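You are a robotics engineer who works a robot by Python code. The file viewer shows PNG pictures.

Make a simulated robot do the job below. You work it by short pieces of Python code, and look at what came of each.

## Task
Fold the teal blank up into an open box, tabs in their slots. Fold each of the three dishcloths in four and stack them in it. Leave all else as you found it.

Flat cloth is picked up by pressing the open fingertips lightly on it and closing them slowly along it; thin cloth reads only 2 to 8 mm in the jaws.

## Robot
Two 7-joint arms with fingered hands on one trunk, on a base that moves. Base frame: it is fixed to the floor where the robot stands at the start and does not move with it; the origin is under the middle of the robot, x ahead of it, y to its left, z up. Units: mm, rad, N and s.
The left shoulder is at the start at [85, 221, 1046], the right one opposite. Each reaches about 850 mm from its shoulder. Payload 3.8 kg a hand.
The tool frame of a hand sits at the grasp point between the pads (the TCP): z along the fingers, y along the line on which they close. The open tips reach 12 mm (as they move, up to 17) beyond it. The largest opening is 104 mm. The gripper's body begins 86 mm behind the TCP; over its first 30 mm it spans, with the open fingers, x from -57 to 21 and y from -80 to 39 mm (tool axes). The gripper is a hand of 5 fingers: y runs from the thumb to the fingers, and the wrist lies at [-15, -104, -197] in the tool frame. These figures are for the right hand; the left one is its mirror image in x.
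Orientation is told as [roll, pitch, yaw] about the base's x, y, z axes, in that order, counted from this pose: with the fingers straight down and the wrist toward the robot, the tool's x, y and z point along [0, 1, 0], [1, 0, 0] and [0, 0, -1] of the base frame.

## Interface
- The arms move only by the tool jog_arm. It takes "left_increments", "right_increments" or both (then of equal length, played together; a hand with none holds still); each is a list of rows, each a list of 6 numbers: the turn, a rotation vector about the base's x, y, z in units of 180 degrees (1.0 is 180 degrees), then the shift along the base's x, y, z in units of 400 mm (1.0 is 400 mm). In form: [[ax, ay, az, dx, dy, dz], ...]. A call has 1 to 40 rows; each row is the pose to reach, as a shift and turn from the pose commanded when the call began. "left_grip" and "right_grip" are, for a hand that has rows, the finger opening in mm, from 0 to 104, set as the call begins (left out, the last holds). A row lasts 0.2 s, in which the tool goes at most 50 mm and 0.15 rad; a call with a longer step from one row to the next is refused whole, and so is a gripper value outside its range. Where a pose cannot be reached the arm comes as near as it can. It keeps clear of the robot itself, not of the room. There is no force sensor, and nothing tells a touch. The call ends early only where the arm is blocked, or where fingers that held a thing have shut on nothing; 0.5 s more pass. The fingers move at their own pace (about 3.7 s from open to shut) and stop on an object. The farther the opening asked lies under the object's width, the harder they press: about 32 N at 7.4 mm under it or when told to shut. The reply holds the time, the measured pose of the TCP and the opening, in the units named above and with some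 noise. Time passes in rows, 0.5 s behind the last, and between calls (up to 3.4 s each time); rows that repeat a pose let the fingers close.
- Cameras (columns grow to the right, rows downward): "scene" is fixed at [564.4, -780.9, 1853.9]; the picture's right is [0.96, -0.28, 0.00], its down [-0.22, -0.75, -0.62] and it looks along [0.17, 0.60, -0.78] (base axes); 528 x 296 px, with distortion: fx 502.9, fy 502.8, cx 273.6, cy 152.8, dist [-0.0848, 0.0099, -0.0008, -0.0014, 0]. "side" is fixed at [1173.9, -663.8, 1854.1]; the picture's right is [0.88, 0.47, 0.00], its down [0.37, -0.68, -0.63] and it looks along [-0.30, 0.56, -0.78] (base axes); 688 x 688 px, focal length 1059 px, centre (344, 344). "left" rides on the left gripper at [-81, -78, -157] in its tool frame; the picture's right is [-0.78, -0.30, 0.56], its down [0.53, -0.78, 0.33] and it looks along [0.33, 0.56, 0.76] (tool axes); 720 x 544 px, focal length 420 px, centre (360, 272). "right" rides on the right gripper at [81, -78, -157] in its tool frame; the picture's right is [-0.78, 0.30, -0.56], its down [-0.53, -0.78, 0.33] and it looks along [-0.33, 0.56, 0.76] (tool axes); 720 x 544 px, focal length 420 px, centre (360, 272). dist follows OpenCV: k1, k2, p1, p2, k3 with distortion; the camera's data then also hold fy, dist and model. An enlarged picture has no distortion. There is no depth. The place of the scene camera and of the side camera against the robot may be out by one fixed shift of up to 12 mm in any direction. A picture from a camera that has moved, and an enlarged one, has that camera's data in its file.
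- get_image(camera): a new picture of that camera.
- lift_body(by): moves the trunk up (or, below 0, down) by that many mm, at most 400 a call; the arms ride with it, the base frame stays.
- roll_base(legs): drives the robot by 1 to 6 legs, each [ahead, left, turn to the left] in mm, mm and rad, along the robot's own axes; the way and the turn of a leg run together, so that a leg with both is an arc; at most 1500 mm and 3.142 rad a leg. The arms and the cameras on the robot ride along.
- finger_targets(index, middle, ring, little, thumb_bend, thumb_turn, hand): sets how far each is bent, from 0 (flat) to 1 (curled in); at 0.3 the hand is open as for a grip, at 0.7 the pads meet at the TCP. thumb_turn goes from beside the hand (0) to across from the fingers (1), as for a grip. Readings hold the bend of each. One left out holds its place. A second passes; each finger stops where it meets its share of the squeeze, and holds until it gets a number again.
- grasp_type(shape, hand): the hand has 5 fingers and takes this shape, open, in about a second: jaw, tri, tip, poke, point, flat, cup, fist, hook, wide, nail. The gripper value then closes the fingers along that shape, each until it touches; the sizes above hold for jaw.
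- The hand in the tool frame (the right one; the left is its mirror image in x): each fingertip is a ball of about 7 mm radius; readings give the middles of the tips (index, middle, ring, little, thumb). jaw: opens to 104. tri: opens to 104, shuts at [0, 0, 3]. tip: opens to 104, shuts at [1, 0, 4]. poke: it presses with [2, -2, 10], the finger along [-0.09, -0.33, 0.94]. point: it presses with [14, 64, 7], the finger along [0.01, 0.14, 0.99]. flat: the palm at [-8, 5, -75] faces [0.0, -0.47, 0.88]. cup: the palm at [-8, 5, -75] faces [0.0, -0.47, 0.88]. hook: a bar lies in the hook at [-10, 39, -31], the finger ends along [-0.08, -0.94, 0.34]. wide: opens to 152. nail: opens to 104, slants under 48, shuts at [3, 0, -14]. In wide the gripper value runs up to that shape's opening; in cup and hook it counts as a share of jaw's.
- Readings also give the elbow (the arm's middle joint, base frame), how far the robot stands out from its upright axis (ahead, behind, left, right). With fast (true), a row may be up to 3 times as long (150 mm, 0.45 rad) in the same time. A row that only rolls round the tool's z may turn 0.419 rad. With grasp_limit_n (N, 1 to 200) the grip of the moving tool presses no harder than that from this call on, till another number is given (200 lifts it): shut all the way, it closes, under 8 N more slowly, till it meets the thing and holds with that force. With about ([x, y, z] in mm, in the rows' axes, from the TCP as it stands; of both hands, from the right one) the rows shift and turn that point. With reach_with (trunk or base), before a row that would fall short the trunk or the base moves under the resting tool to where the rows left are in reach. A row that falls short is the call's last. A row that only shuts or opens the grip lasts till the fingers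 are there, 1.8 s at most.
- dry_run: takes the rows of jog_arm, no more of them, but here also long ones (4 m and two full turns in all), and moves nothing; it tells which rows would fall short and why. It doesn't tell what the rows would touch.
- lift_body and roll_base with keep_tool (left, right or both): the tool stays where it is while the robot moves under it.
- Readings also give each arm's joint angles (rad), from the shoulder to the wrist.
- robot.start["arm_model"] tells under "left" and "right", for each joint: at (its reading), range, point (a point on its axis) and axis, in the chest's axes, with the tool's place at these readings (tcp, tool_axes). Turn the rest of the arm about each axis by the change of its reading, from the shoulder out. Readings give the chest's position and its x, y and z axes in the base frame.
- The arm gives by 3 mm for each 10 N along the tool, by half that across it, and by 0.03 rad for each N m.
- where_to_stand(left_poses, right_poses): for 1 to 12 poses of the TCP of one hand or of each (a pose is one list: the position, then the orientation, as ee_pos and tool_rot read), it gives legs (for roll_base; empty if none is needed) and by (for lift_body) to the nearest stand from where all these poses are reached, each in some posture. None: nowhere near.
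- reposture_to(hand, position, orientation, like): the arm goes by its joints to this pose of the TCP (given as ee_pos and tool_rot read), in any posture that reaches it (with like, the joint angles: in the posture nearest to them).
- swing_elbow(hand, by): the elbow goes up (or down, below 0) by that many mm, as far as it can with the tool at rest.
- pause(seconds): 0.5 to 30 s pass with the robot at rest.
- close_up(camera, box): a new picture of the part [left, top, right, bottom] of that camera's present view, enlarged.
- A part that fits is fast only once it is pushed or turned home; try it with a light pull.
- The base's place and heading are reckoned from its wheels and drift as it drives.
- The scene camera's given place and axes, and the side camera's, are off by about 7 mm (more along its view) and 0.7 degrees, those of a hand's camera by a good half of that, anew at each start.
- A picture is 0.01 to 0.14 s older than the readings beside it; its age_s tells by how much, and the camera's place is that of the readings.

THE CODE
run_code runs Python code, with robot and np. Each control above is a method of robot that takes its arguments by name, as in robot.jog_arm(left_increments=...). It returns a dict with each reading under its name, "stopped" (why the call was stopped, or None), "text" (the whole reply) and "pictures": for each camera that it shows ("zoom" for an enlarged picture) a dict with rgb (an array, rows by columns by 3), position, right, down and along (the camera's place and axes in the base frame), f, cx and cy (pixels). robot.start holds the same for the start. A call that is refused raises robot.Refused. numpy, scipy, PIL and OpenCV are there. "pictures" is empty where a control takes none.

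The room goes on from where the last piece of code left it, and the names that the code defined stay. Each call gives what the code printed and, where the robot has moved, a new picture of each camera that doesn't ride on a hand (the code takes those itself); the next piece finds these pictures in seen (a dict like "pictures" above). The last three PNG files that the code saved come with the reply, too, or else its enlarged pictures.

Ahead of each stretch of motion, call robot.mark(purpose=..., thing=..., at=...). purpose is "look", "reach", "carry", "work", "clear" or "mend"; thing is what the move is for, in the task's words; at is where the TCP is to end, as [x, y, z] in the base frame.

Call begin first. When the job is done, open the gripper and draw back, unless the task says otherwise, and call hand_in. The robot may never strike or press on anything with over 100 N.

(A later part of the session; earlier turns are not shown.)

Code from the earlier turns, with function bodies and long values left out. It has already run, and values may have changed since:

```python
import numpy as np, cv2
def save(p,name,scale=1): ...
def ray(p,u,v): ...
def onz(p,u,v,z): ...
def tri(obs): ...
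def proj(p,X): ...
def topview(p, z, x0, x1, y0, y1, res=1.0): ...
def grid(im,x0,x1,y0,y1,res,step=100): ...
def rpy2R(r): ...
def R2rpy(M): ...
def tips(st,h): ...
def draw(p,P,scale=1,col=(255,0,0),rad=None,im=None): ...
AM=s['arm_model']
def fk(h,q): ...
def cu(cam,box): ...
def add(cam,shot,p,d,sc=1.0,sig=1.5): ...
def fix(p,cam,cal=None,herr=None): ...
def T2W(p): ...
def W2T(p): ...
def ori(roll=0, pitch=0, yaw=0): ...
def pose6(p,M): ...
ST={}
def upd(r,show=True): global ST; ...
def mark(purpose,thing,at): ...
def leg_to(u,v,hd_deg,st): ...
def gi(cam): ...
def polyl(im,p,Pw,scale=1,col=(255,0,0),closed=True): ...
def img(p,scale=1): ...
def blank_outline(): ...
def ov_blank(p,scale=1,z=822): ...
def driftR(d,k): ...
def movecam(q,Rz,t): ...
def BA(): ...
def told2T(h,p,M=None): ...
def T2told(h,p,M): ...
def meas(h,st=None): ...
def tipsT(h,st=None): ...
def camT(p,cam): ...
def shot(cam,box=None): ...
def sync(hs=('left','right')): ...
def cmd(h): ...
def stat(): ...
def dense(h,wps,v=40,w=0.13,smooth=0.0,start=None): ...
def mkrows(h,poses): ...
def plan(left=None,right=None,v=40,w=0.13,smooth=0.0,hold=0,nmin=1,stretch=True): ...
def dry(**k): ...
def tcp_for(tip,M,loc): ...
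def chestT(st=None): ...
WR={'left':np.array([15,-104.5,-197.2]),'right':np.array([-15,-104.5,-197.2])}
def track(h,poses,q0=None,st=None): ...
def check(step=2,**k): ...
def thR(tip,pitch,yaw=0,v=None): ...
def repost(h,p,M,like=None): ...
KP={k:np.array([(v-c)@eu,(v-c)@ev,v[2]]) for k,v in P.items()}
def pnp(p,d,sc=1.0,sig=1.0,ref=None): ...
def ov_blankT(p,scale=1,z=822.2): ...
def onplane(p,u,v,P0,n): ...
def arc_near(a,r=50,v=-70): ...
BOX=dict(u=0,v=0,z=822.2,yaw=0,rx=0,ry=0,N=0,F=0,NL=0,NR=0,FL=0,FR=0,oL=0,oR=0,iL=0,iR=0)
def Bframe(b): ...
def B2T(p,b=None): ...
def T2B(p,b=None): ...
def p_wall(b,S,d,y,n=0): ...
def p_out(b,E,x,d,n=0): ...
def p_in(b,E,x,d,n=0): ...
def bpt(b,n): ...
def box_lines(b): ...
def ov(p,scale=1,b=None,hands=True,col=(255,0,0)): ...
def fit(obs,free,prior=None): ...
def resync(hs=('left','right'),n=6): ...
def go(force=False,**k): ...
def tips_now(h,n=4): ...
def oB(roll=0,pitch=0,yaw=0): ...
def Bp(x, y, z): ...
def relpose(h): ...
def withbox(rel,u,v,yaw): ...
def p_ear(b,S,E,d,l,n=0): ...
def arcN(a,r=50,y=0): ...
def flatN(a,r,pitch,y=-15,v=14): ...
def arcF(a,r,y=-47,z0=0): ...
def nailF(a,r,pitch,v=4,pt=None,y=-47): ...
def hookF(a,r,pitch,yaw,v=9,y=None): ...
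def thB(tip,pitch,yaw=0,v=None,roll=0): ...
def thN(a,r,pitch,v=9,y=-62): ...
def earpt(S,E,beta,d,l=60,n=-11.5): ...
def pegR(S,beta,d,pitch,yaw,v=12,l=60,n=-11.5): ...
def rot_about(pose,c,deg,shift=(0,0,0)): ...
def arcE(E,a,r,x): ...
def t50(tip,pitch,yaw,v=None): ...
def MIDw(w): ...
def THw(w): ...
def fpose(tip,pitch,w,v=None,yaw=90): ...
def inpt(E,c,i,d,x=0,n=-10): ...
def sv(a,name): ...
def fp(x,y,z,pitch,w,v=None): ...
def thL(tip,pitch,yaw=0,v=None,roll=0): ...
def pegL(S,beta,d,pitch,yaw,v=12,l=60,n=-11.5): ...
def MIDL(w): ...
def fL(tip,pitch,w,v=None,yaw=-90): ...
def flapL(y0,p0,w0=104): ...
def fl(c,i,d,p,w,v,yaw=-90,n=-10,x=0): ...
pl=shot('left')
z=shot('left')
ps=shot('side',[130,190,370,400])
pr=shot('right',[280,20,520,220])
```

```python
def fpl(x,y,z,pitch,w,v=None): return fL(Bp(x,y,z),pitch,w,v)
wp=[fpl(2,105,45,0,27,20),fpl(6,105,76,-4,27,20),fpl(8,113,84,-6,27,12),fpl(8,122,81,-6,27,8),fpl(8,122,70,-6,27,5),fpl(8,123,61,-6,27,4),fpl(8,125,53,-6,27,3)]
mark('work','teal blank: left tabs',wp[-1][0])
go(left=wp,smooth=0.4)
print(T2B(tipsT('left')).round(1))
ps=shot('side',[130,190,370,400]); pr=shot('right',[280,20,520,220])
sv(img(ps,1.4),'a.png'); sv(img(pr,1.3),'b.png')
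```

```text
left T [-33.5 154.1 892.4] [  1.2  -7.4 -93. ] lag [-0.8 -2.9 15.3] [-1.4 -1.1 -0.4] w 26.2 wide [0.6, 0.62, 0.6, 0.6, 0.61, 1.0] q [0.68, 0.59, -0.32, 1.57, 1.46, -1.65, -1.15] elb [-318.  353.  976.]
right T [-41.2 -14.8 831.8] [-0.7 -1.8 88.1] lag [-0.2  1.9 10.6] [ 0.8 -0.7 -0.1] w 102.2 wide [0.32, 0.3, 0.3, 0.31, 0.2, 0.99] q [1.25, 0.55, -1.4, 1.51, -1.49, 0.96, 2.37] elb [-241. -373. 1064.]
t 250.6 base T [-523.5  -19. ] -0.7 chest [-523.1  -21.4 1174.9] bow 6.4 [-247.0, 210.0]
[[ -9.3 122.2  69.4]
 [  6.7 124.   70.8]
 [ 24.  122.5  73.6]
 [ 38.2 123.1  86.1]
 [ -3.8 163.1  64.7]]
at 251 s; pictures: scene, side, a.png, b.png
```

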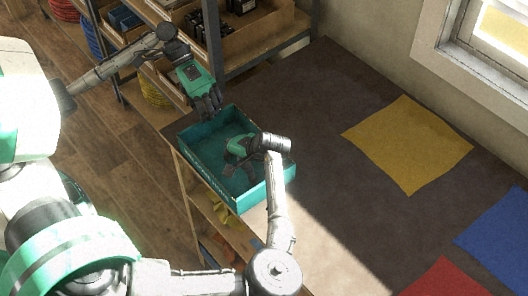

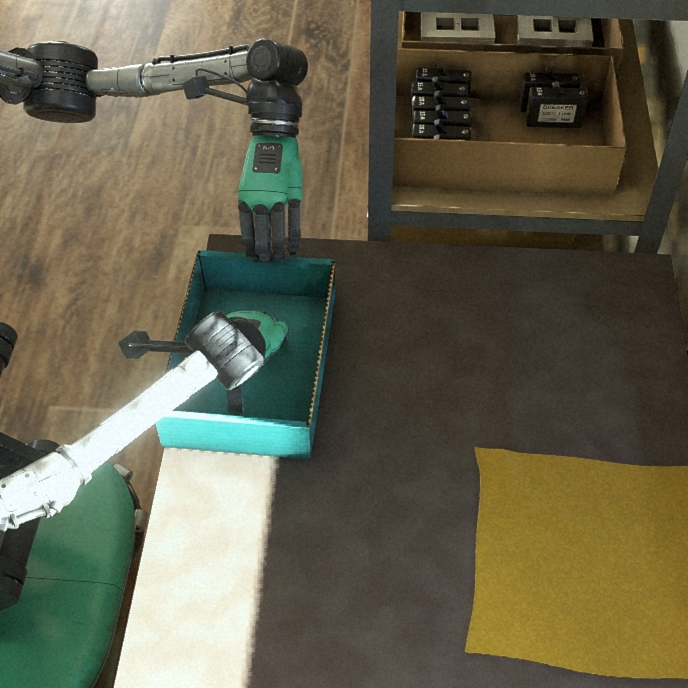

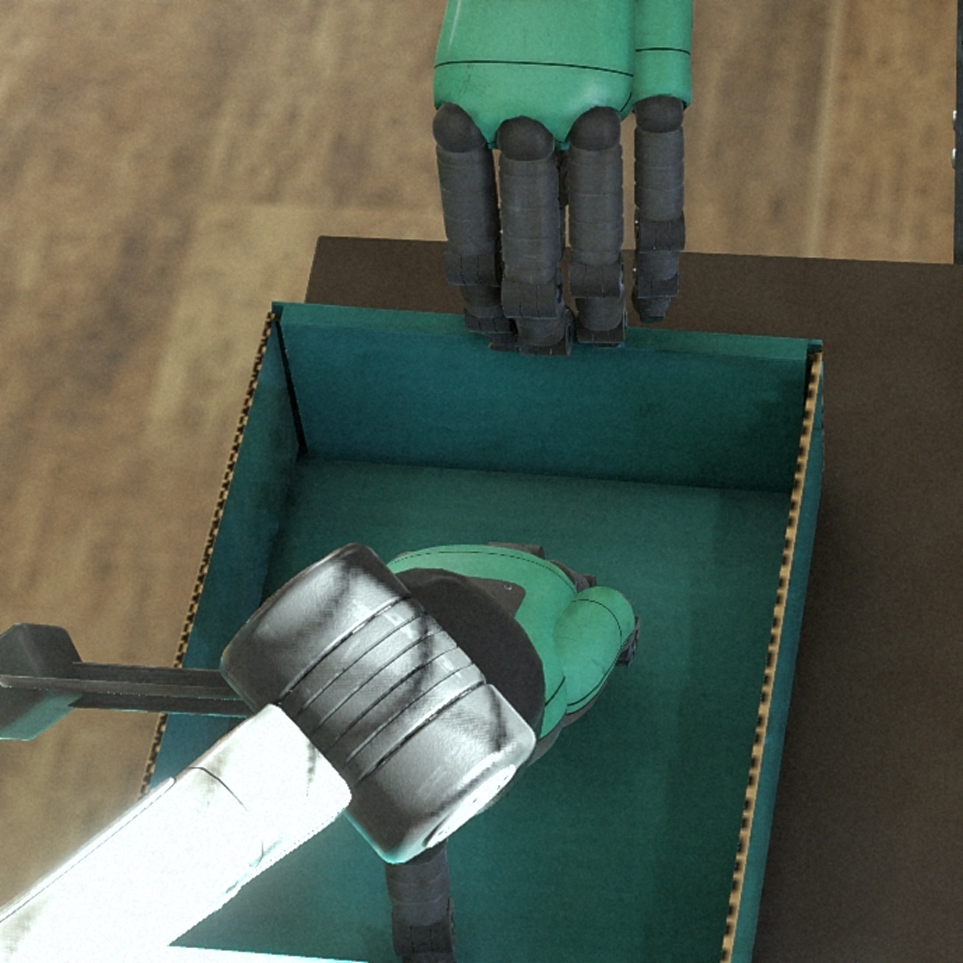

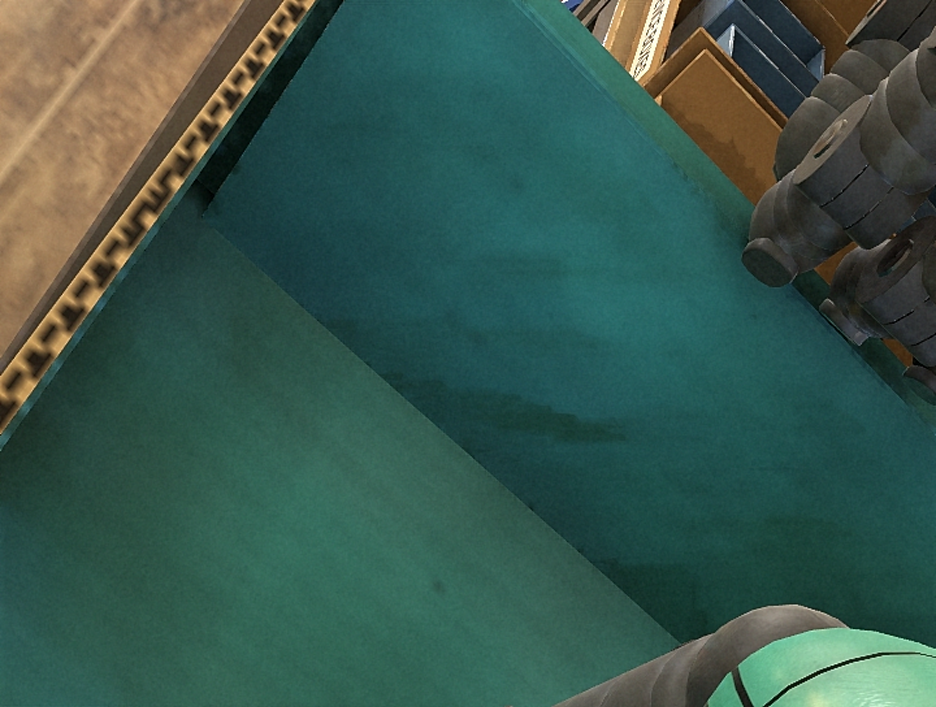

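```python
z=shot('side',[440,420,688,688]); sv(img(z,1.5),'a.png')
z2=shot('scene',[300,60,528,296]); sv(img(z2,2),'b.png'); print(z2['rgb'].shape)
for uv in [(475,447),(465,654)]:
    print(onz(shot('side'),*uv,821))
print(KP)
```

```text
(296, 528, 3)
[237.8 -89.4 821. ]
[ 225.3 -341.5  821. ]
{'baseL1': array([-87.9, 126.6, 822.2]), 'baseL2': array([ 87.9, 126.2, 822.2]), 'baseR1': array([ -88. , -126.4,  822.2]), 'baseR2': array([  88. , -126.4,  822.2]), 'blue1': array([ 204.6, -485. ,  821.2]), 'earL1a': array([-131.1,  207.2,  822.2]), 'earL1c': array([-144.1,  182.5,  822.2]), 'earL2b': array([131.1, 206.4, 822.2]), 'earL2c': array([142.8, 182.8, 822.2]), 'earR1a': array([-131.3, -207.3,  822.2]), 'earR1c': array([-143.5, -181.7,  822.2]), 'earR2b': array([ 131.8, -207.2,  822.2]), 'earR2c': array([ 143.2, -183.3,  822.2]), 'innerL1': array([-80.1, 258.1, 822.2]), 'innerL2': array([ 80.1, 257.9, 822.2]), 'innerR1': array([ -81. , -258.3,  822.2]), 'innerR2': array([  81. , -258.7,  822.2]), 'red1': array([ 161.6, -494.1,  821.2]), 'slot1': array([-46.1, 121.6, 822.2]), 'slot2': array([ 45.7, 121.1, 822.2]), 'slot3': array([ -46.3, -121.7,  822.2]), 'slot4': array([  45.3, -121.9,  822.2]), 'tcorner': array([-124.1,  242.1,  820.2]), 'yel1': array([230.1, -91.2, 821.2]), 'yel2': array([ 226.3, -344.9,  821.2])}
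at 251 s; pictures: a.png, b.png
```

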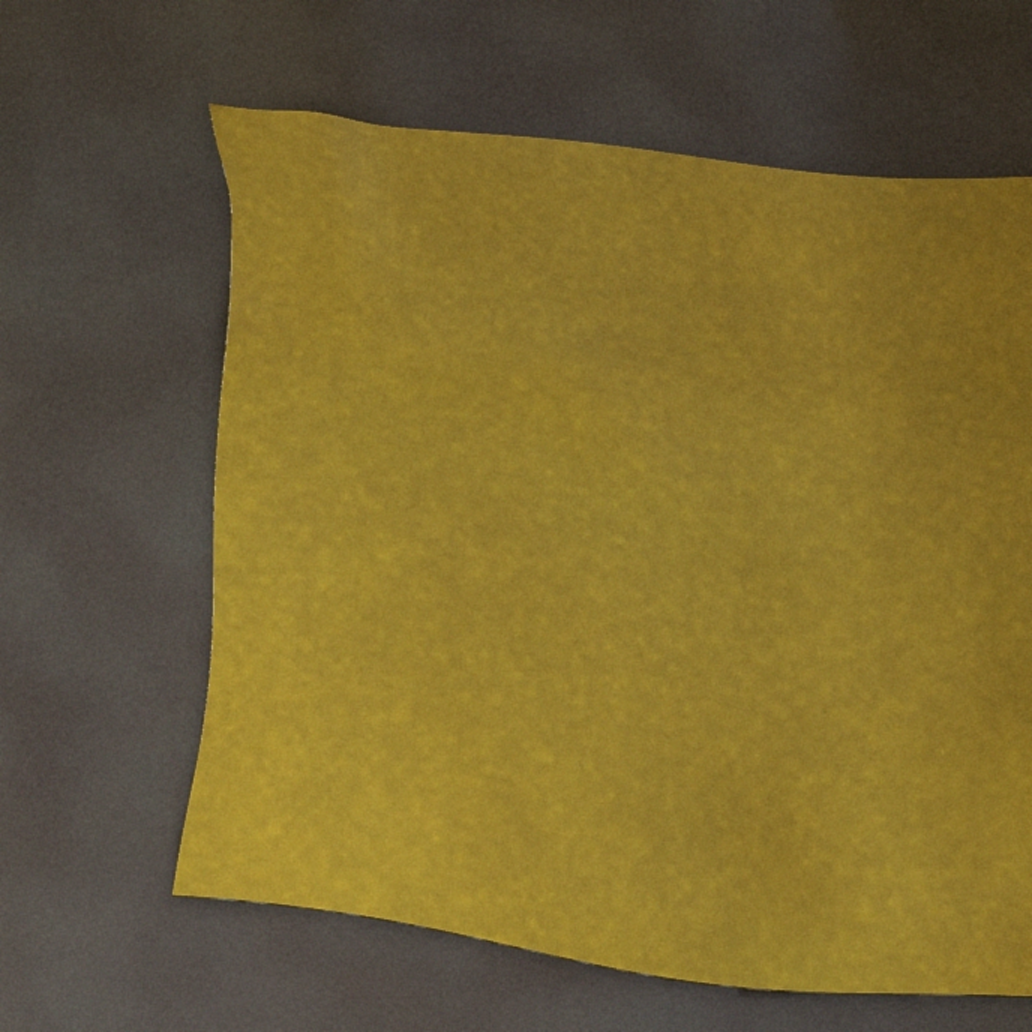

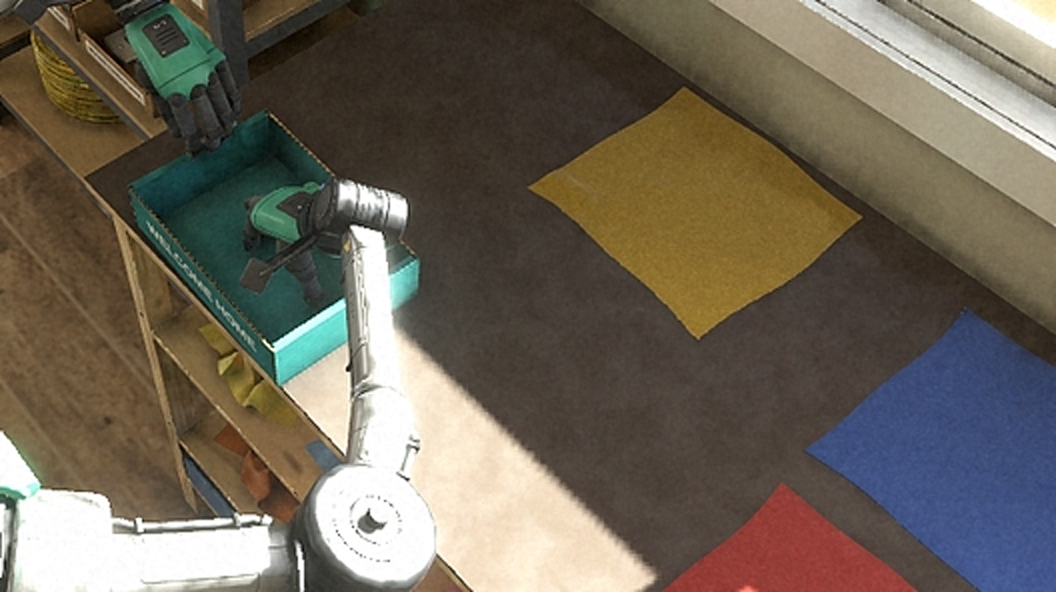

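```python
P,M=cmd('right'); PL,ML=cmd('left')
mark('clear','teal blank',PL+[0,0,50])
go(left=[fpl(8,123,72,-6,27,10),fpl(8,125,105,-6,27,20)],show=False)
mark('carry','teal box',P+[24,20,0])
go(right=[(P+[25,20,0],M,6)],left=[(cmd('left')[0]+[30,10,40],oB(0,-5,-70))])
BOX.update(u=BOX['u']+24,v=BOX['v']+19)
ps=shot('side',[130,150,430,480]); sv(ov(ps,1.5),'a.png')
def pose6W(p,M):
    pw,Mw=T2told('left',np.array(p,float),M); return [float(x) for x in list(pw)+list(R2rpy(Mw))]
Lp=[pose6W([273,-112,832],ori(0,0,-12)),pose6W([35,-515,832],ori(0,0,-20)),pose6W([-15,60,960],ori(0,0,-90)),pose6W([100,-175,832],ori(0,0,-12))]
Rp=[pose6W([273,-325,832],ori(0,0,12)),pose6W([250,-600,832],ori(0,0,0)),pose6W([100,-385,832],ori(0,0,12))]
r=robot.where_to_stand(left_poses=Lp,right_poses=Rp); print(r['text'][:600])
```

```text
left T [ -4.  167.2 970. ] [  0.2  -5.2 -72.5] lag [-1.3  0.2  0.9] [-0.2 -0.2  0.1] w 25.0 wide [0.6, 0.6, 0.6, 0.6, 0.61, 1.0] q [0.78, 0.62, -0.27, 1.68, 1.36, -1.62, -0.74] elb [-303.  362.  997.]
right T [-16.4   4.8 831.3] [-0.3 -2.  88.1] lag [-0.4  1.6 10.1] [ 1.  -0.3 -0.2] w 103.8 wide [0.33, 0.29, 0.3, 0.31, 0.18, 0.97] q [1.27, 0.44, -1.38, 1.36, -1.46, 0.98, 2.32] elb [-228. -344. 1063.]
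t 253.7 base T [-523.5  -19. ] -0.7 chest [-520.6  -20.7 1174.9] bow 6.5 [-247.0, 210.0]
legs: [[75.0, -225.0, 0.0]]
by: -200.0
at 254 s; pictures: scene, side, a.png
```

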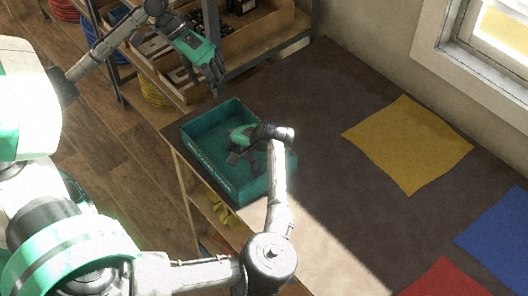

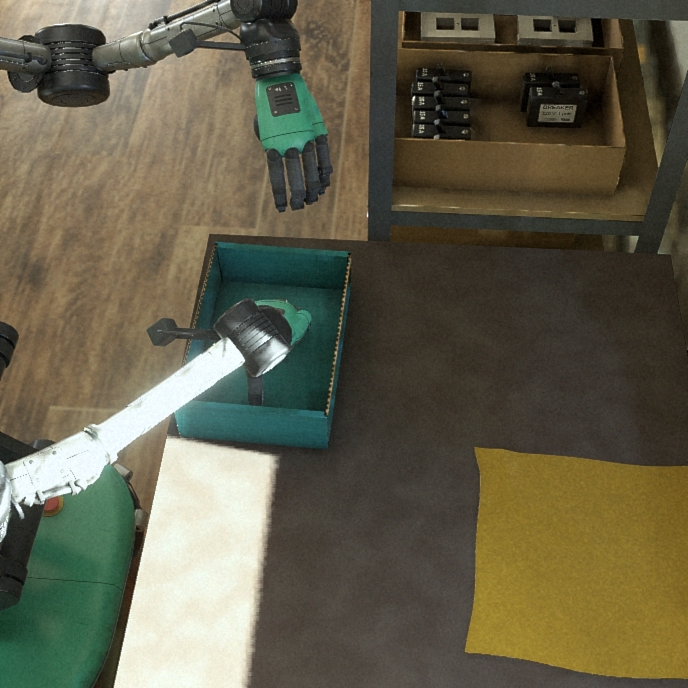

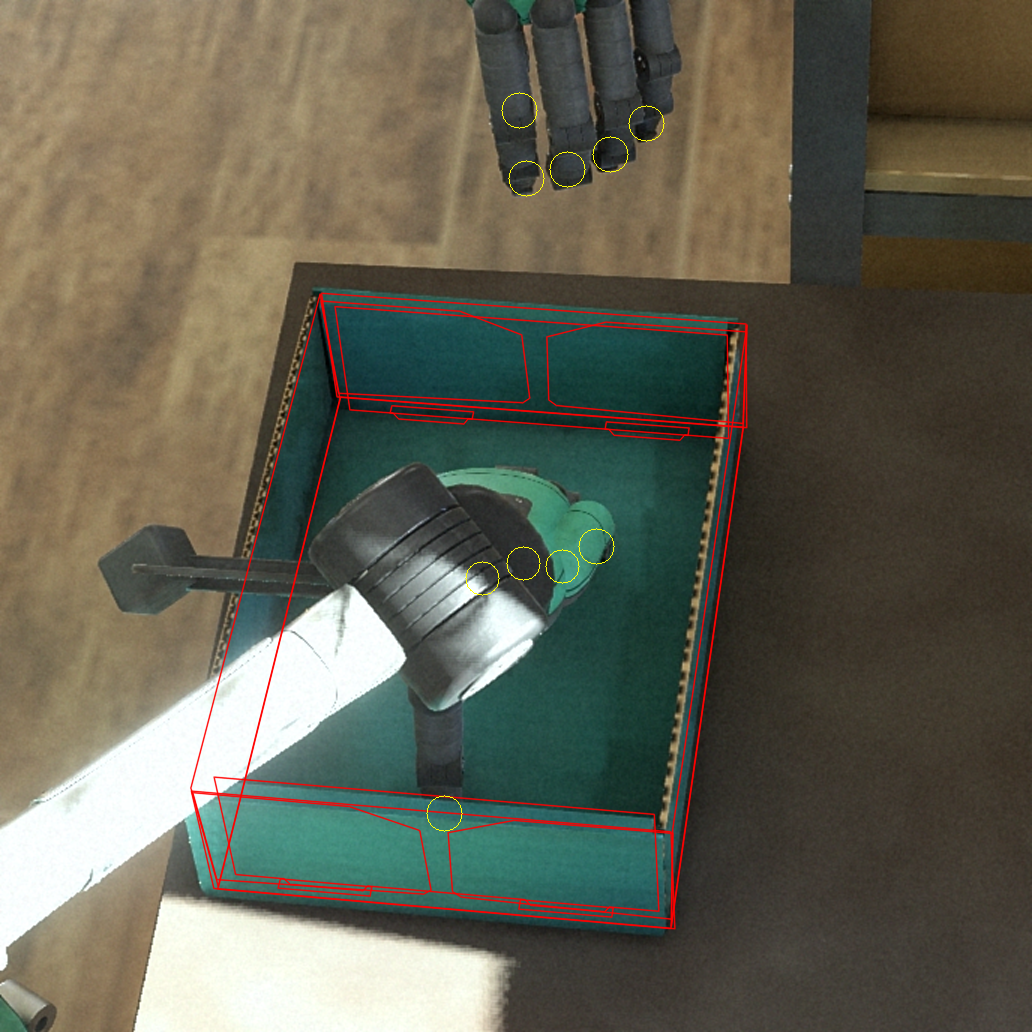

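```python
BOX.update(u=-15,v=29)
P,M=meas('right')
MLc=ori(0,-1,-12); MRc=ori(0,-1,12)
mark('reach','yellow dishcloth',[250,-333,920])
go(right=[(P+[0,0,20],M,15),(P+[0,0,105],oB(0,-1,82),30),([90,-60,945],ori(0,-1,45)),([168,-107,925],MRc)],left=[([80,150,965],ori(0,-3,-45)),([168,114,925],MLc)],lg=54,rg=54,smooth=0.8,show=False)
leg=leg_to(-442,-245,0,ST); print(leg)
r=robot.roll_base(legs=[leg]); upd(r); sync()
print(r['text'][:200])
ps=shot('side'); pl=shot('left'); pr=shot('right')
sv(ov(ps,1.5),'a.png'); sv(ov(pl,1.3),'b.png'); sv(ov(pr,1.3),'c.png')
```

```text
Traceback (most recent call last):
  File "code119", line 6, in <module>
    go(right=[(P+[0,0,20],M,15),(P+[0,0,105],oB(0,-1,82),30),([90,-60,945],ori(0,-1,45)),([168,-107,925],MRc)],left=[([80,150,965],ori(0,-3,-45)),([168,114,925],MLc)],lg=54,rg=54,smooth=0.8,show=False)
    ~~^^^^^^^^^^^^^^^^^^^^^^^^^^^^^^^^^^^^^^^^^^^^^^^^^^^^^^^^^^^^^^^^^^^^^^^^^^^^^^^^^^^^^^^^^^^^^^^^^^^^^^^^^^^^^^^^^^^^^^^^^^^^^^^^^^^^^^^^^^^^^^^^^^^^^^^^^^^^^^^^^^^^^^^^^^^^^^^^^^^^^^^^^^^^^^^^^^^
  File "code28", line 21, in go
    if 'every row is in reach' not in r['text'] and not force: raise Exception('NOT MOVED (%d rows): '%n+r['text'].split('\nleft fingertips')[0].split('\nright fingertips')[0])
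                                                               ^^^^^^^^^^^^^^^^^^^^^^^^^^^^^^^^^^^^^^^^^^^^^^^^^^^^^^^^^^^^^^^^^^^^^^^^^^^^^^^^^^^^^^^^^^^^^^^^^^^^^^^^^^^^^^^^^
Exception: NOT MOVED (14 rows): right hand would fall short: row 13, 14 (row 13: joint 5, 7 at its end (1 is at the shoulder); short by 9.0 mm and 0.07 rad; another posture of the arm reaches the last pose; with reach_with the robot looks for a place from which the rows are in reach)
at 254 s; pictures: scene, side
```

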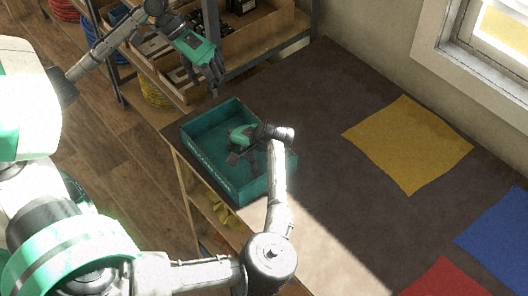

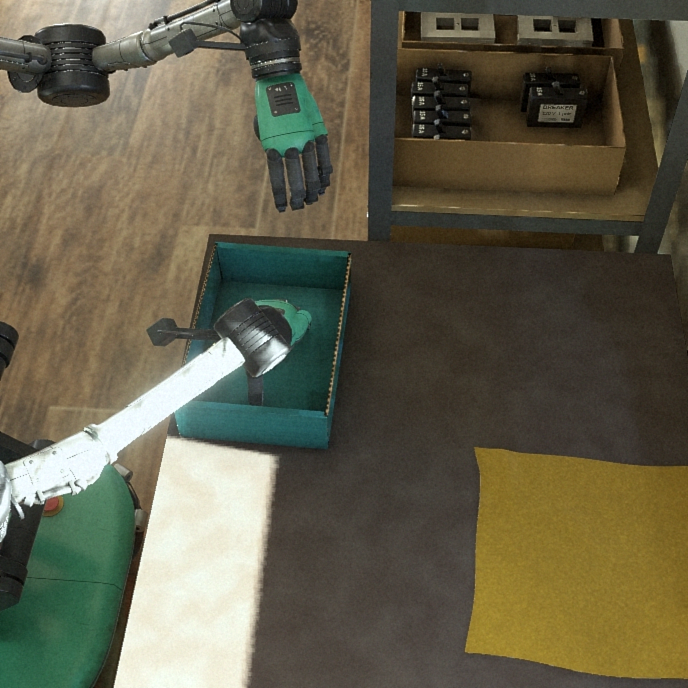

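```python
def jpath(h,q0,q1,n=9):
    cp,cM=chestT()
    for s in np.linspace(0,1,n):
        q=(1-s)*np.array(q0)+s*np.array(q1); t,Mm,pts=fk(h,q); p=cp+cM@t; M=cM@Mm
        print(round(s,2),'tcp',p.round(),'wrist',(p+M@WR[h]).round(),'cam',(p+M@[81*(1 if h=='right' else -1),-78,-157]).round(),'elb',(cp+cM@pts[3]).round())
W=[(P+[0,0,20],M,15),(P+[0,0,105],oB(0,-1,84),30),([10,-110,965],ori(0,-10,70))]
o=track('right',plan(right=W,smooth=0.8)['right']); q0=o[-1][0]; print(q0.round(2))
o2=track('right',[(np.array([168,-107,940.]),MRc)]*3,q0=[0.75,0.3,0.4,1.5,-0.2,-1.2,-0.4]); q1=o2[-1][0]; print(q1.round(2),o2[-1][1:])
print(AM['right']['range'],AM['left']['range'])
ol=track('left',plan(left=[([80,150,965],ori(0,-3,-45)),([168,114,925],MLc)])['left']); print(ol[-1])
jpath('right',q0,q1)
```

```text
[ 1.4  0.8 -1.2  1.7 -1.4  1.   2.5]
[ 1.  -0.1 -0.1  1.1  0.  -1.4 -0. ] (np.float64(0.0007427879747940115), array([-238.1, -194.6, 1018.4]), np.float64(559.917828196459))
[[-1.15192, 2.96706], [-0.40143, 2.56563], [-2.56563, 2.56563], [0.03491, 2.51327], [-2.86234, 2.86234], [-2.00713, 2.00713], [-3.00197, 3.00197]] [[-1.15192, 2.96706], [-0.40143, 2.56563], [-2.56563, 2.56563], [0.03491, 2.51327], [-2.86234, 2.86234], [-2.00713, 2.00713], [-3.00197, 3.00197]]
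(array([ 1.1,  0.3, -0.5,  1.2,  0.5, -1.3,  0.2]), np.float64(0.005051770382938158), array([-230.9,  259.2, 1026.1]), np.float64(550.2914168371062))
0.0 tcp [  10. -110.  965.] wrist [ -23. -244. 1141.] cam [-102. -180. 1106.] elb [-283. -443. 1110.]
0.12 tcp [  65.  -34. 1063.] wrist [  -8. -219. 1165.] cam [ -78. -148. 1127.] elb [-263. -417. 1097.]
0.25 tcp [ 117.   -8. 1170.] wrist [   4. -201. 1185.] cam [ -46. -111. 1153.] elb [-247. -388. 1083.]
0.38 tcp [ 169.  -34. 1253.] wrist [  16. -187. 1199.] cam [  -5.  -83. 1185.] elb [-235. -357. 1070.]
0.5 tcp [ 220.  -93. 1280.] wrist [  27. -178. 1205.] cam [  41.  -72. 1211.] elb [-228. -325. 1057.]
0.62 tcp [ 258. -154. 1240.] wrist [  38. -172. 1203.] cam [  83.  -75. 1213.] elb [-225. -293. 1046.]
0.75 tcp [ 268. -182. 1147.] wrist [  49. -166. 1190.] cam [ 110.  -78. 1183.] elb [-226. -260. 1035.]
0.88 tcp [ 238. -164. 1034.] wrist [  59. -158. 1167.] cam [ 107.  -67. 1136.] elb [-230. -227. 1026.]
1.0 tcp [ 168. -107.  940.] wrist [  65. -144. 1135.] cam [  72.  -45. 1096.] elb [-238. -195. 1018.]
at 254 s; pictures: none, as the robot has not moved
```

```python
W=[(P+[0,0,20],M,15),(P+[0,0,105],oB(0,-2,84),30),([20,-95,985],ori(0,-28,64))]
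mark('clear','teal box',W[-1][0])
go(right=W,left=[([130,165,955],ori(0,-3,-25))],lg=54,rg=54,smooth=0.8)
leg=leg_to(-442,-245,0,ST); print(leg)
mark('reach','yellow dishcloth',[250,-333,935])
r=robot.roll_base(legs=[leg]); upd(r); sync()
ps=shot('side'); pl=shot('left'); pr=shot('right')
sv(ov(ps,1.5),'a.png'); sv(ov(pl,1.3),'b.png'); sv(ov(pr,1.3),'c.png')
```

```text
STOPPED: stopped in row 5 (right hand): the held thing left the tool; the commanded pose is now the measured one
time_s: 254.9
left_ee_pos: [694.6, 153.3, 962.5]
left_tool_rot: [-0.003, -0.073, -0.511]
left_width: 51.0
left_shape: wide
left_bend: [0.49, 0.49, 0.49, 0.49, 0.5, 1.0]
left_fingertips: [[-6.6, 34.5, 4.1], [10.8, 33.9, 4.0], [28.5, 34.3, -0.3], [41.9, 37.2, -12.8], [0.7, -35.3, 2.6]]
left_joint angles: [0.838, 0.572, -0.326, 1.606, 1.147, -1.492, -0.492]
left_elbow: [308.8, 182.9, 1001.2]
right_ee_pos: [704.7, -17.3, 900.4]
right_tool_rot: [0.002, -0.035, 1.903]
right_width: 50.8
right_shape: wide
right_bend: [0.49, 0.49, 0.5, 0.49, 0.53, 1.0]
right_fingertips: [[5.6, 33.2, 4.4], [-11.4, 33.6, 3.3], [-26.7, 34.1, 0.1], [-43.0, 37.8, -11.6], [-0.3, -33.9, 2.2]]
right_joint angles: [1.367, 0.496, -1.351, 1.482, -1.473, 1.031, 2.505]
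right_elbow: [661.1, -433.0, 1091.0]
left joints allow a turn about the tool's z of: [1.571, -1.745]
right joints allow a turn about the tool's z of: [0.349, -1.396]
trunk travel left (down, up): [-247.0, 210.0]
robot x, y, heading: [247.2, -249.3, 0.416]
stands out: [640.0, 370.0, 450.0, 410.0]
chest position: [252.8, -248.1, 1174.6]
chest axes: [[0.9084, 0.4016, -0.1166], [-0.4044, 0.9146, 0.0], [0.1067, 0.0471, 0.9932]]
stopped in row 5 (right hand): the held thing left the tool; the commanded pose is now the measured one
left T [ 51.1 166.6 963.1] [ -0.2  -4.2 -53.8] lag [-78.9   1.6   8.1] [ -0.9  -0.8 -28.8] w 51.0 wide [0.49, 0.49, 0.49, 0.49, 0.5, 1.0] q [0.84, 0.57, -0.33, 1.61, 1.15, -1.49, -0.49] elb [-288.  349. 1001.]
right T [-15.4   5.4 897.9] [ 0.1 -2.  84.5] lag [-35.4 100.4 -87.1] [-25.1   7.2  20.2] w 50.8 wide [0.49, 0.49, 0.5, 0.49, 0.53, 1.0] q [1.37, 0.5, -1.35, 1.48, -1.47, 1.03, 2.5] elb [-223. -358. 1091.]
t 254.9 base T [-523.5  -19. ] -0.7 chest [-517.9  -20.2 1174.6] bow 6.7 [-247.0, 210.0]
!! time_s: 254.9
left_ee_pos: [694.6, 153.3, 962.5]
left_tool_rot: [-0.003, -0.073, -0.511]
left_width: 51.0
left_shape: wide
left_bend: [0.49, 0.49, 0.49, 0.49, 0.5, 1.0]
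left_fingertips: [[-6.6, 34.5, 4.1], [10.8, 33.9, 4.0], [28.5, 34.3, -0.3], [41.9, 37.2, -12.8], [0.7, -35.3, 2.6]]
left_joint angles: [0.838, 0.572, -0.326, 1.606, 1.147, -1.492, -0.492]
left_elbow: [308.8, 182.9, 1001.2]
right_ee
[82.83141217848295, -225.5132732228093, 0.011605666738610743]
left T [130.  -45.9 963.3] [ -0.1  -4.2 -52.8] lag [  -0.  -210.9    8.3] [ -0.8  -0.9 -27.8] w 51.2 wide [0.49, 0.49, 0.49, 0.49, 0.5, 1.0] q [0.84, 0.57, -0.33, 1.61, 1.15, -1.49, -0.49] elb [-212.  130. 1001.]
right T [  66.4 -208.3  898.1] [ 0.1 -2.  85.7] lag [  46.4 -113.3  -86.9] [-25.2   6.9  21.3] w 54.0 wide [0.49, 0.49, 0.49, 0.49, 0.5, 1.0] q [1.37, 0.49, -1.35, 1.48, -1.47, 1.03, 2.5] elb [-135. -576. 1091.]
t 263.1 base T [-438.6 -242.1] 0.4 chest [-435.6 -243.3 1174.8] bow 6.7 [-247.0, 210.0]
at 263 s; pictures: scene, side, a.png, b.png, c.png
```

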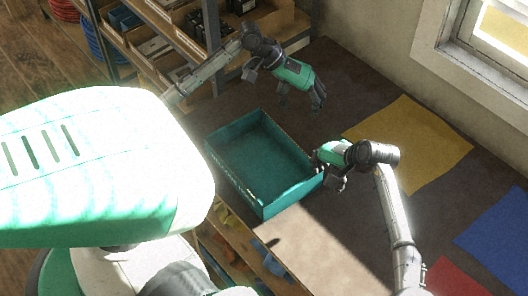

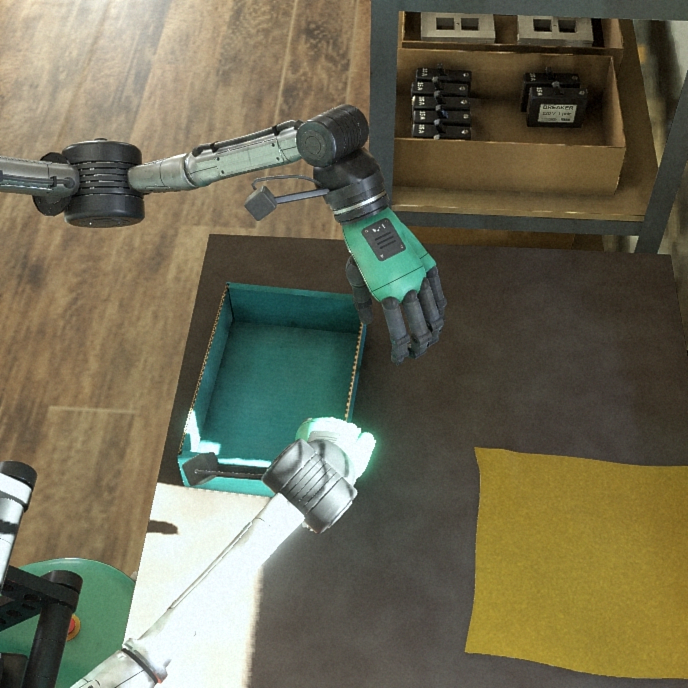

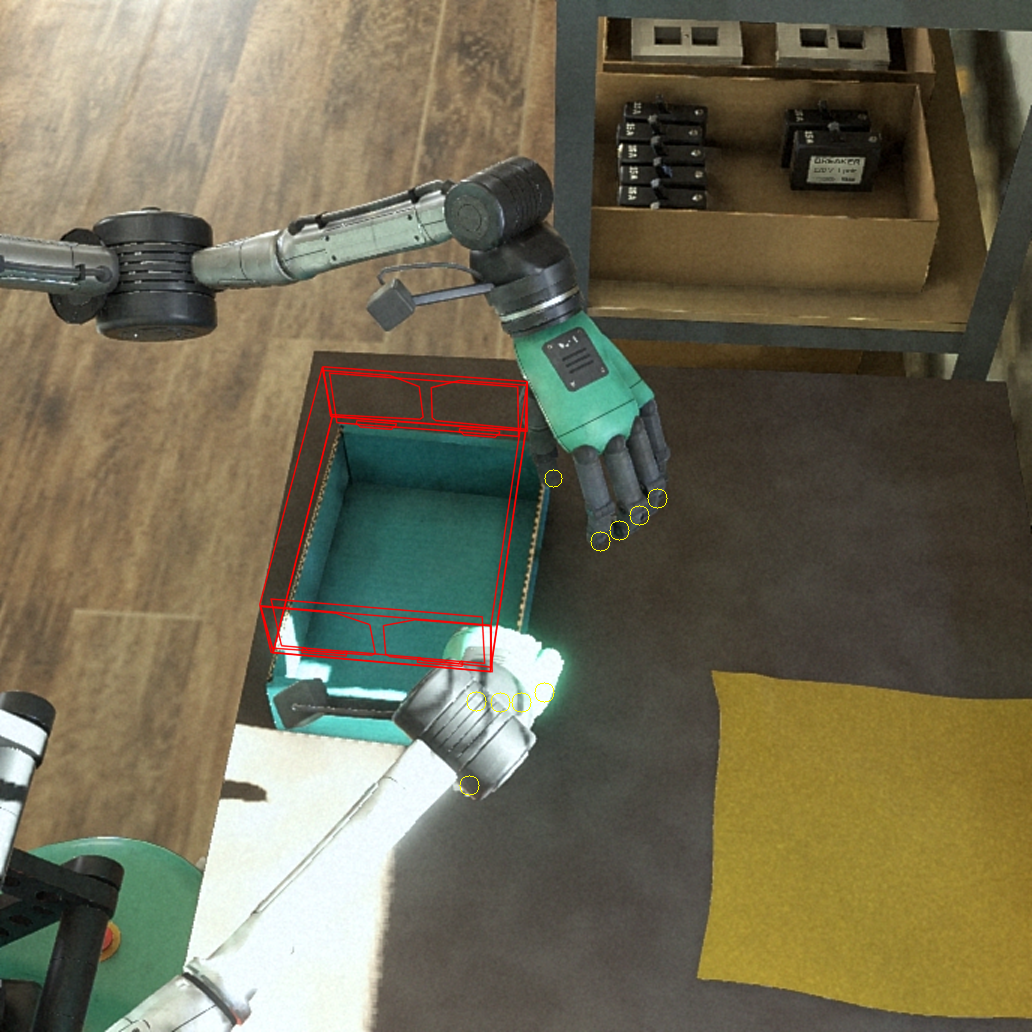

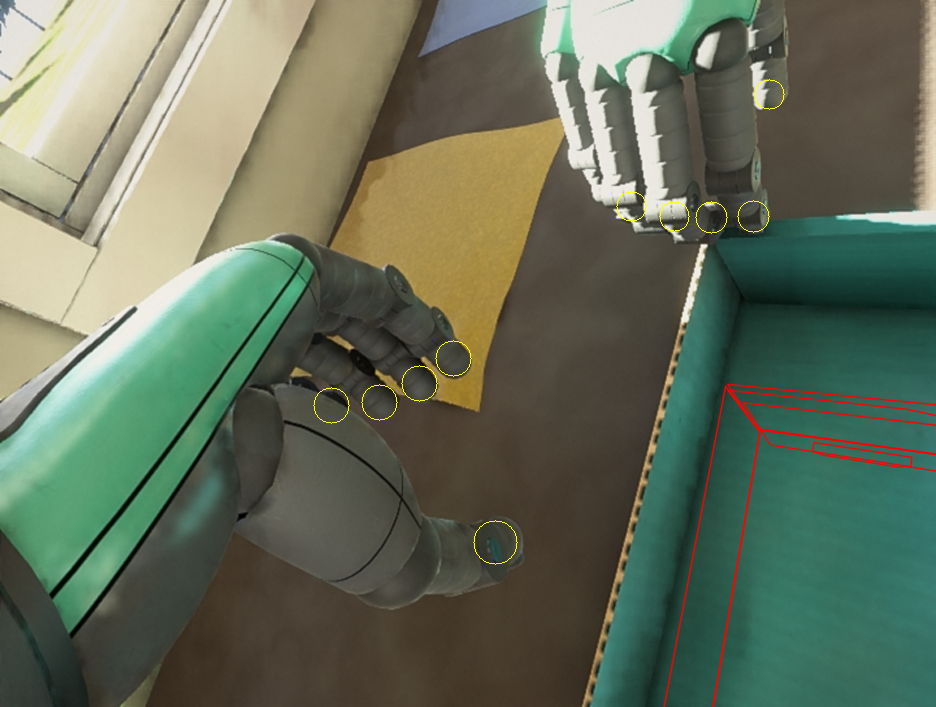

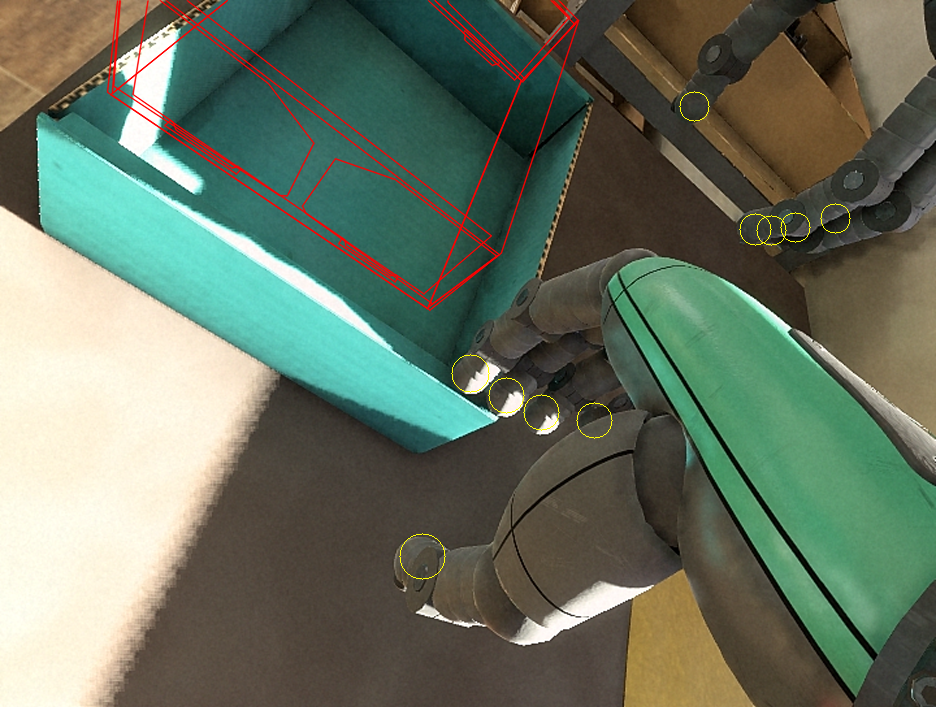

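```python
_go_checked=go
def go(**k):
    r=_go_checked(**k)
    if r.get('stopped'):
        sync(); raise Exception('call stopped: '+str(r['stopped']))
    return r
BOX.update(u=3,v=-42)
ps=shot('side',[150,250,400,520]); sv(ov(ps,1.5),'a.png')
sv(img(shot('right',[200,0,480,210]),1.3),'b.png'); sv(img(shot('left',[480,130,720,310]),1.3),'c.png')
```

```text
at 263 s; pictures: a.png, b.png, c.png
```

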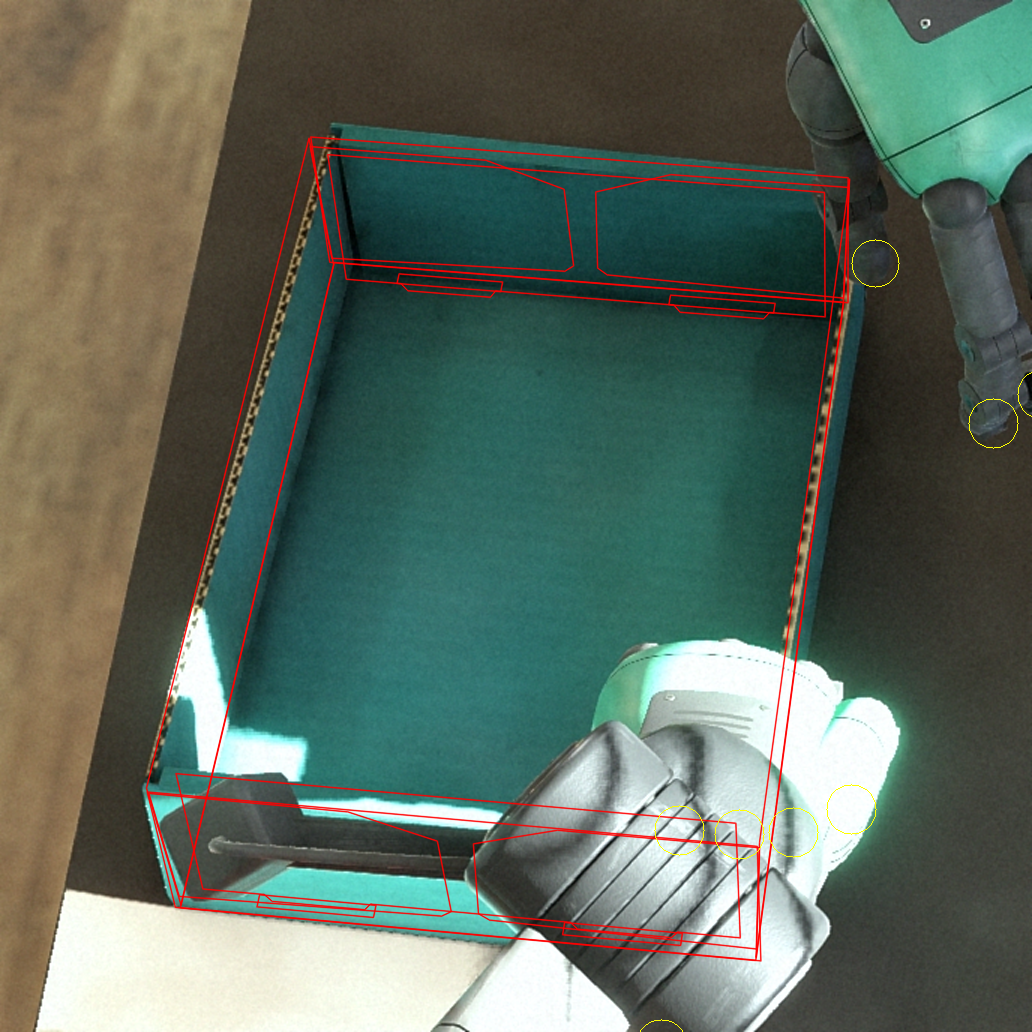

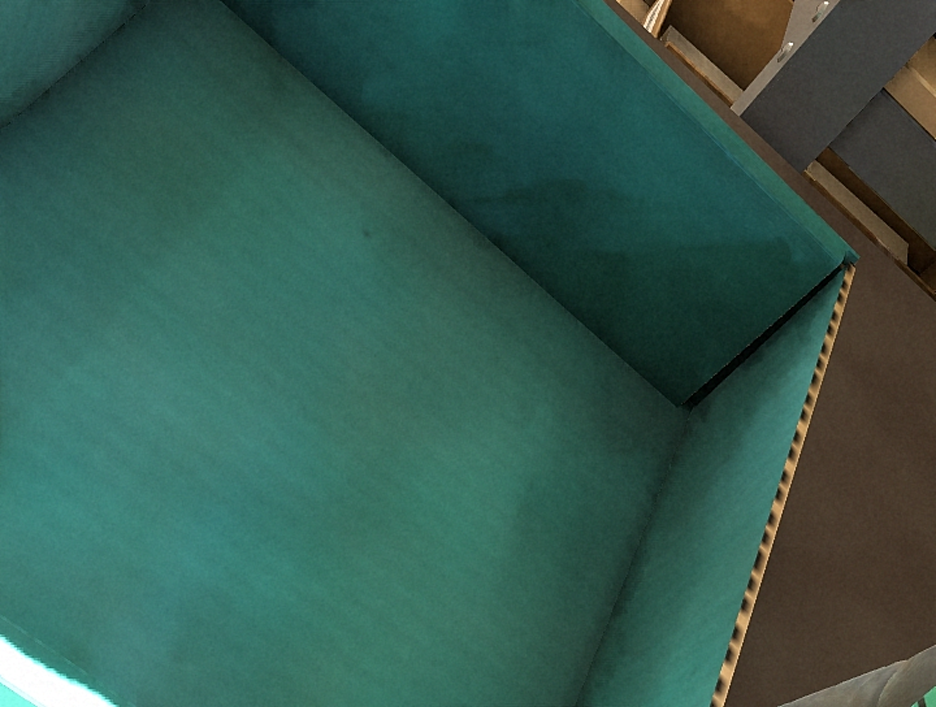

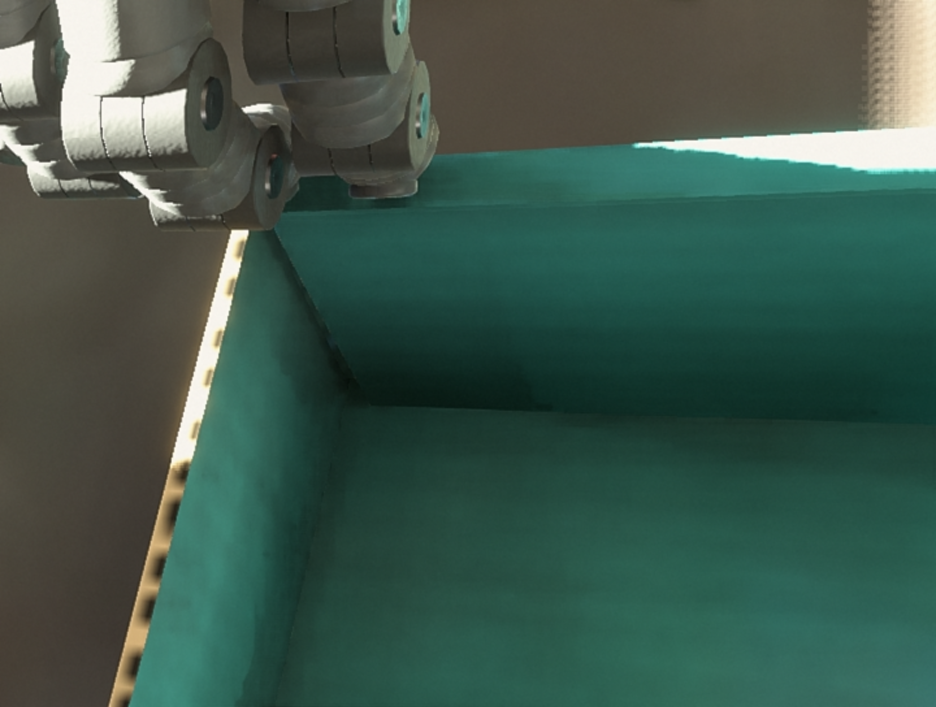

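```python
fit([(ps,1.5,dict(wallNL=(331,137),wallNR=(154,783)))],['u','v','yaw'],prior={'yaw':(-3.3,1)})
P,M=cmd('right')
W=[(P+[0,-4,35],M,20),([130,-300,990],ori(0,-35,58))]
mark('reach','yellow dishcloth',[250,-333,935])
go(right=W,smooth=0.8)
o2=track('right',[(np.array([250,-333,935.]),MRc)]*3,q0=[0.9,0.1,0.1,1.2,-0.2,-1.3,-0.2]); q1=o2[-1][0]; print(q1.round(2),o2[-1][1:])
jpath('right',ST['right_joint angles'],q1)
```

```text
{'u': 7.5, 'v': -42.5, 'yaw': -3.6} rms 0.19 []
left T [130.2 -46.4 963.2] [ -0.1  -4.2 -52.8] lag [ 0.2 -0.4 -0.1] [0. 0. 0.] w 51.2 wide [0.49, 0.49, 0.49, 0.49, 0.5, 1.0] q [0.84, 0.57, -0.33, 1.61, 1.15, -1.49, -0.49] elb [-212.  130. 1001.]
right T [ 129.2 -300.5  990.6] [ -0.1 -35.1  58.3] lag [-0.8 -0.5  0.6] [ 0.  -0.1  0.2] w 54.0 wide [0.49, 0.49, 0.49, 0.49, 0.5, 1.0] q [1.1, 0.92, -1.05, 1.76, -1.31, 0.49, 2.52] elb [-220. -680. 1074.]
t 265.9 base T [-438.6 -242. ] 0.4 chest [-435.1 -243.7 1174.6] bow 6.7 [-247.0, 210.0]
[ 1.  -0.1 -0.1  1.1  0.  -1.4 -0.1] (np.float64(0.0004523323985113329), array([-154.4, -418.4, 1008.3]), np.float64(552.0598264554758))
0.0 tcp [ 132. -301.  994.] wrist [  40. -478. 1095.] cam [ -18. -389. 1077.] elb [-221. -678. 1074.]
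0.12 tcp [ 189. -277. 1091.] wrist [  60. -458. 1119.] cam [  15. -361. 1104.] elb [-200. -651. 1060.]
0.25 tcp [ 239. -292. 1175.] wrist [  77. -442. 1141.] cam [  56. -336. 1136.] elb [-182. -622. 1047.]
0.38 tcp [ 284. -336. 1223.] wrist [  92. -430. 1157.] cam [ 100. -323. 1166.] elb [-168. -590. 1036.]
0.5 tcp [ 321. -391. 1222.] wrist [ 106. -420. 1168.] cam [ 144. -321. 1184.] elb [-158. -557. 1026.]
0.62 tcp [ 341. -429. 1172.] wrist [ 118. -412. 1170.] cam [ 180. -324. 1179.] elb [-152. -523. 1018.]
0.75 tcp [ 339. -434. 1091.] wrist [ 130. -402. 1165.] cam [ 196. -319. 1153.] elb [-149. -488. 1013.]
0.88 tcp [ 308. -398. 1004.] wrist [ 140. -389. 1151.] cam [ 188. -299. 1117.] elb [-150. -453. 1009.]
1.0 tcp [ 250. -333.  935.] wrist [ 148. -370. 1130.] cam [ 154. -271. 1091.] elb [-154. -418. 1008.]
at 266 s; pictures: scene, side
```

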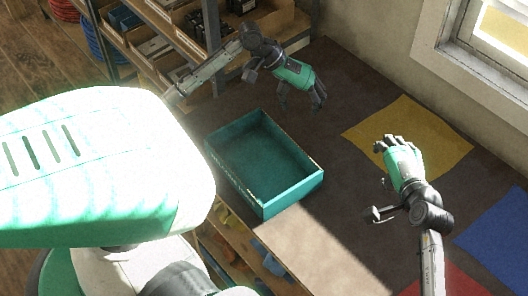

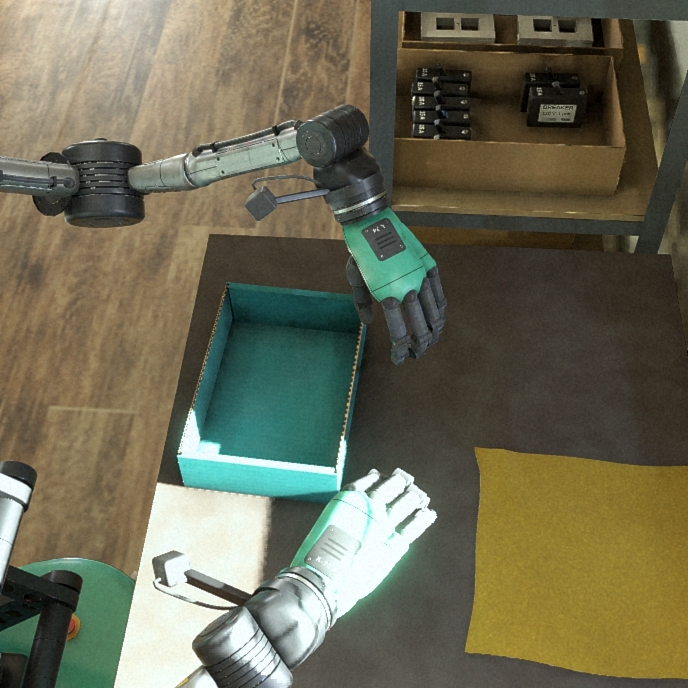

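```python
tgt=(np.array([235,-333,975.]),ori(0,-28,14))
o2=track('right',[tgt]*3,q0=[0.8,0.45,0.35,1.45,-0.5,-0.8,0.1]); q1=o2[-1][0]; print(q1.round(2),o2[-1][1:])
jpath('right',ST['right_joint angles'],q1,5)
try:
    r=repost('right',*tgt,like=q1); print(r.get('stopped'))
except robot.Refused as e: print('refused',e)
```

```text
[ 0.7 -0.  -0.2  1.6  0.1 -1.1 -0.1] (np.float64(4.694058455876444e-10), array([-220.5, -446. ,  935. ]), np.float64(465.2524011883267))
0.0 tcp [ 132. -301.  994.] wrist [  40. -478. 1095.] cam [ -18. -389. 1077.] elb [-221. -678. 1074.]
0.25 tcp [ 184. -247. 1135.] wrist [  47. -423. 1116.] cam [   9. -323. 1108.] elb [-197. -628. 1032.]
0.5 tcp [ 245. -298. 1190.] wrist [  51. -393. 1130.] cam [  58. -287. 1143.] elb [-190. -570.  991.]
0.75 tcp [ 276. -354. 1110.] wrist [  56. -386. 1127.] cam [  96. -287. 1130.] elb [-198. -509.  958.]
1.0 tcp [ 235. -333.  975.] wrist [  59. -392. 1100.] cam [  77. -289. 1077.] elb [-221. -446.  935.]
left T [130.3 -46.4 963.3] [ -0.1  -4.2 -52.8] lag [ 0.3 -0.5  0. ] [0. 0. 0.] w 51.2 wide [0.49, 0.49, 0.49, 0.49, 0.5, 1.0] q [0.84, 0.57, -0.32, 1.61, 1.15, -1.49, -0.49] elb [-212.  130. 1000.]
right T [ 235.3 -333.2  974.9] [ -0.1 -28.1  13.9] lag [ 0.3 -0.2 -0.1] [-0.  -0.1 -0.1] w 54.0 wide [0.49, 0.49, 0.49, 0.49, 0.5, 1.0] q [0.91, 0.49, -0.71, 1.64, 0.33, -0.94, 0.56] elb [-186. -583.  999.]
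t 268.8 base T [-438.6 -242. ] 0.4 chest [-434.9 -243.7 1174.1] bow 6.7 [-247.0, 210.0]
None
at 269 s; pictures: scene, side
```

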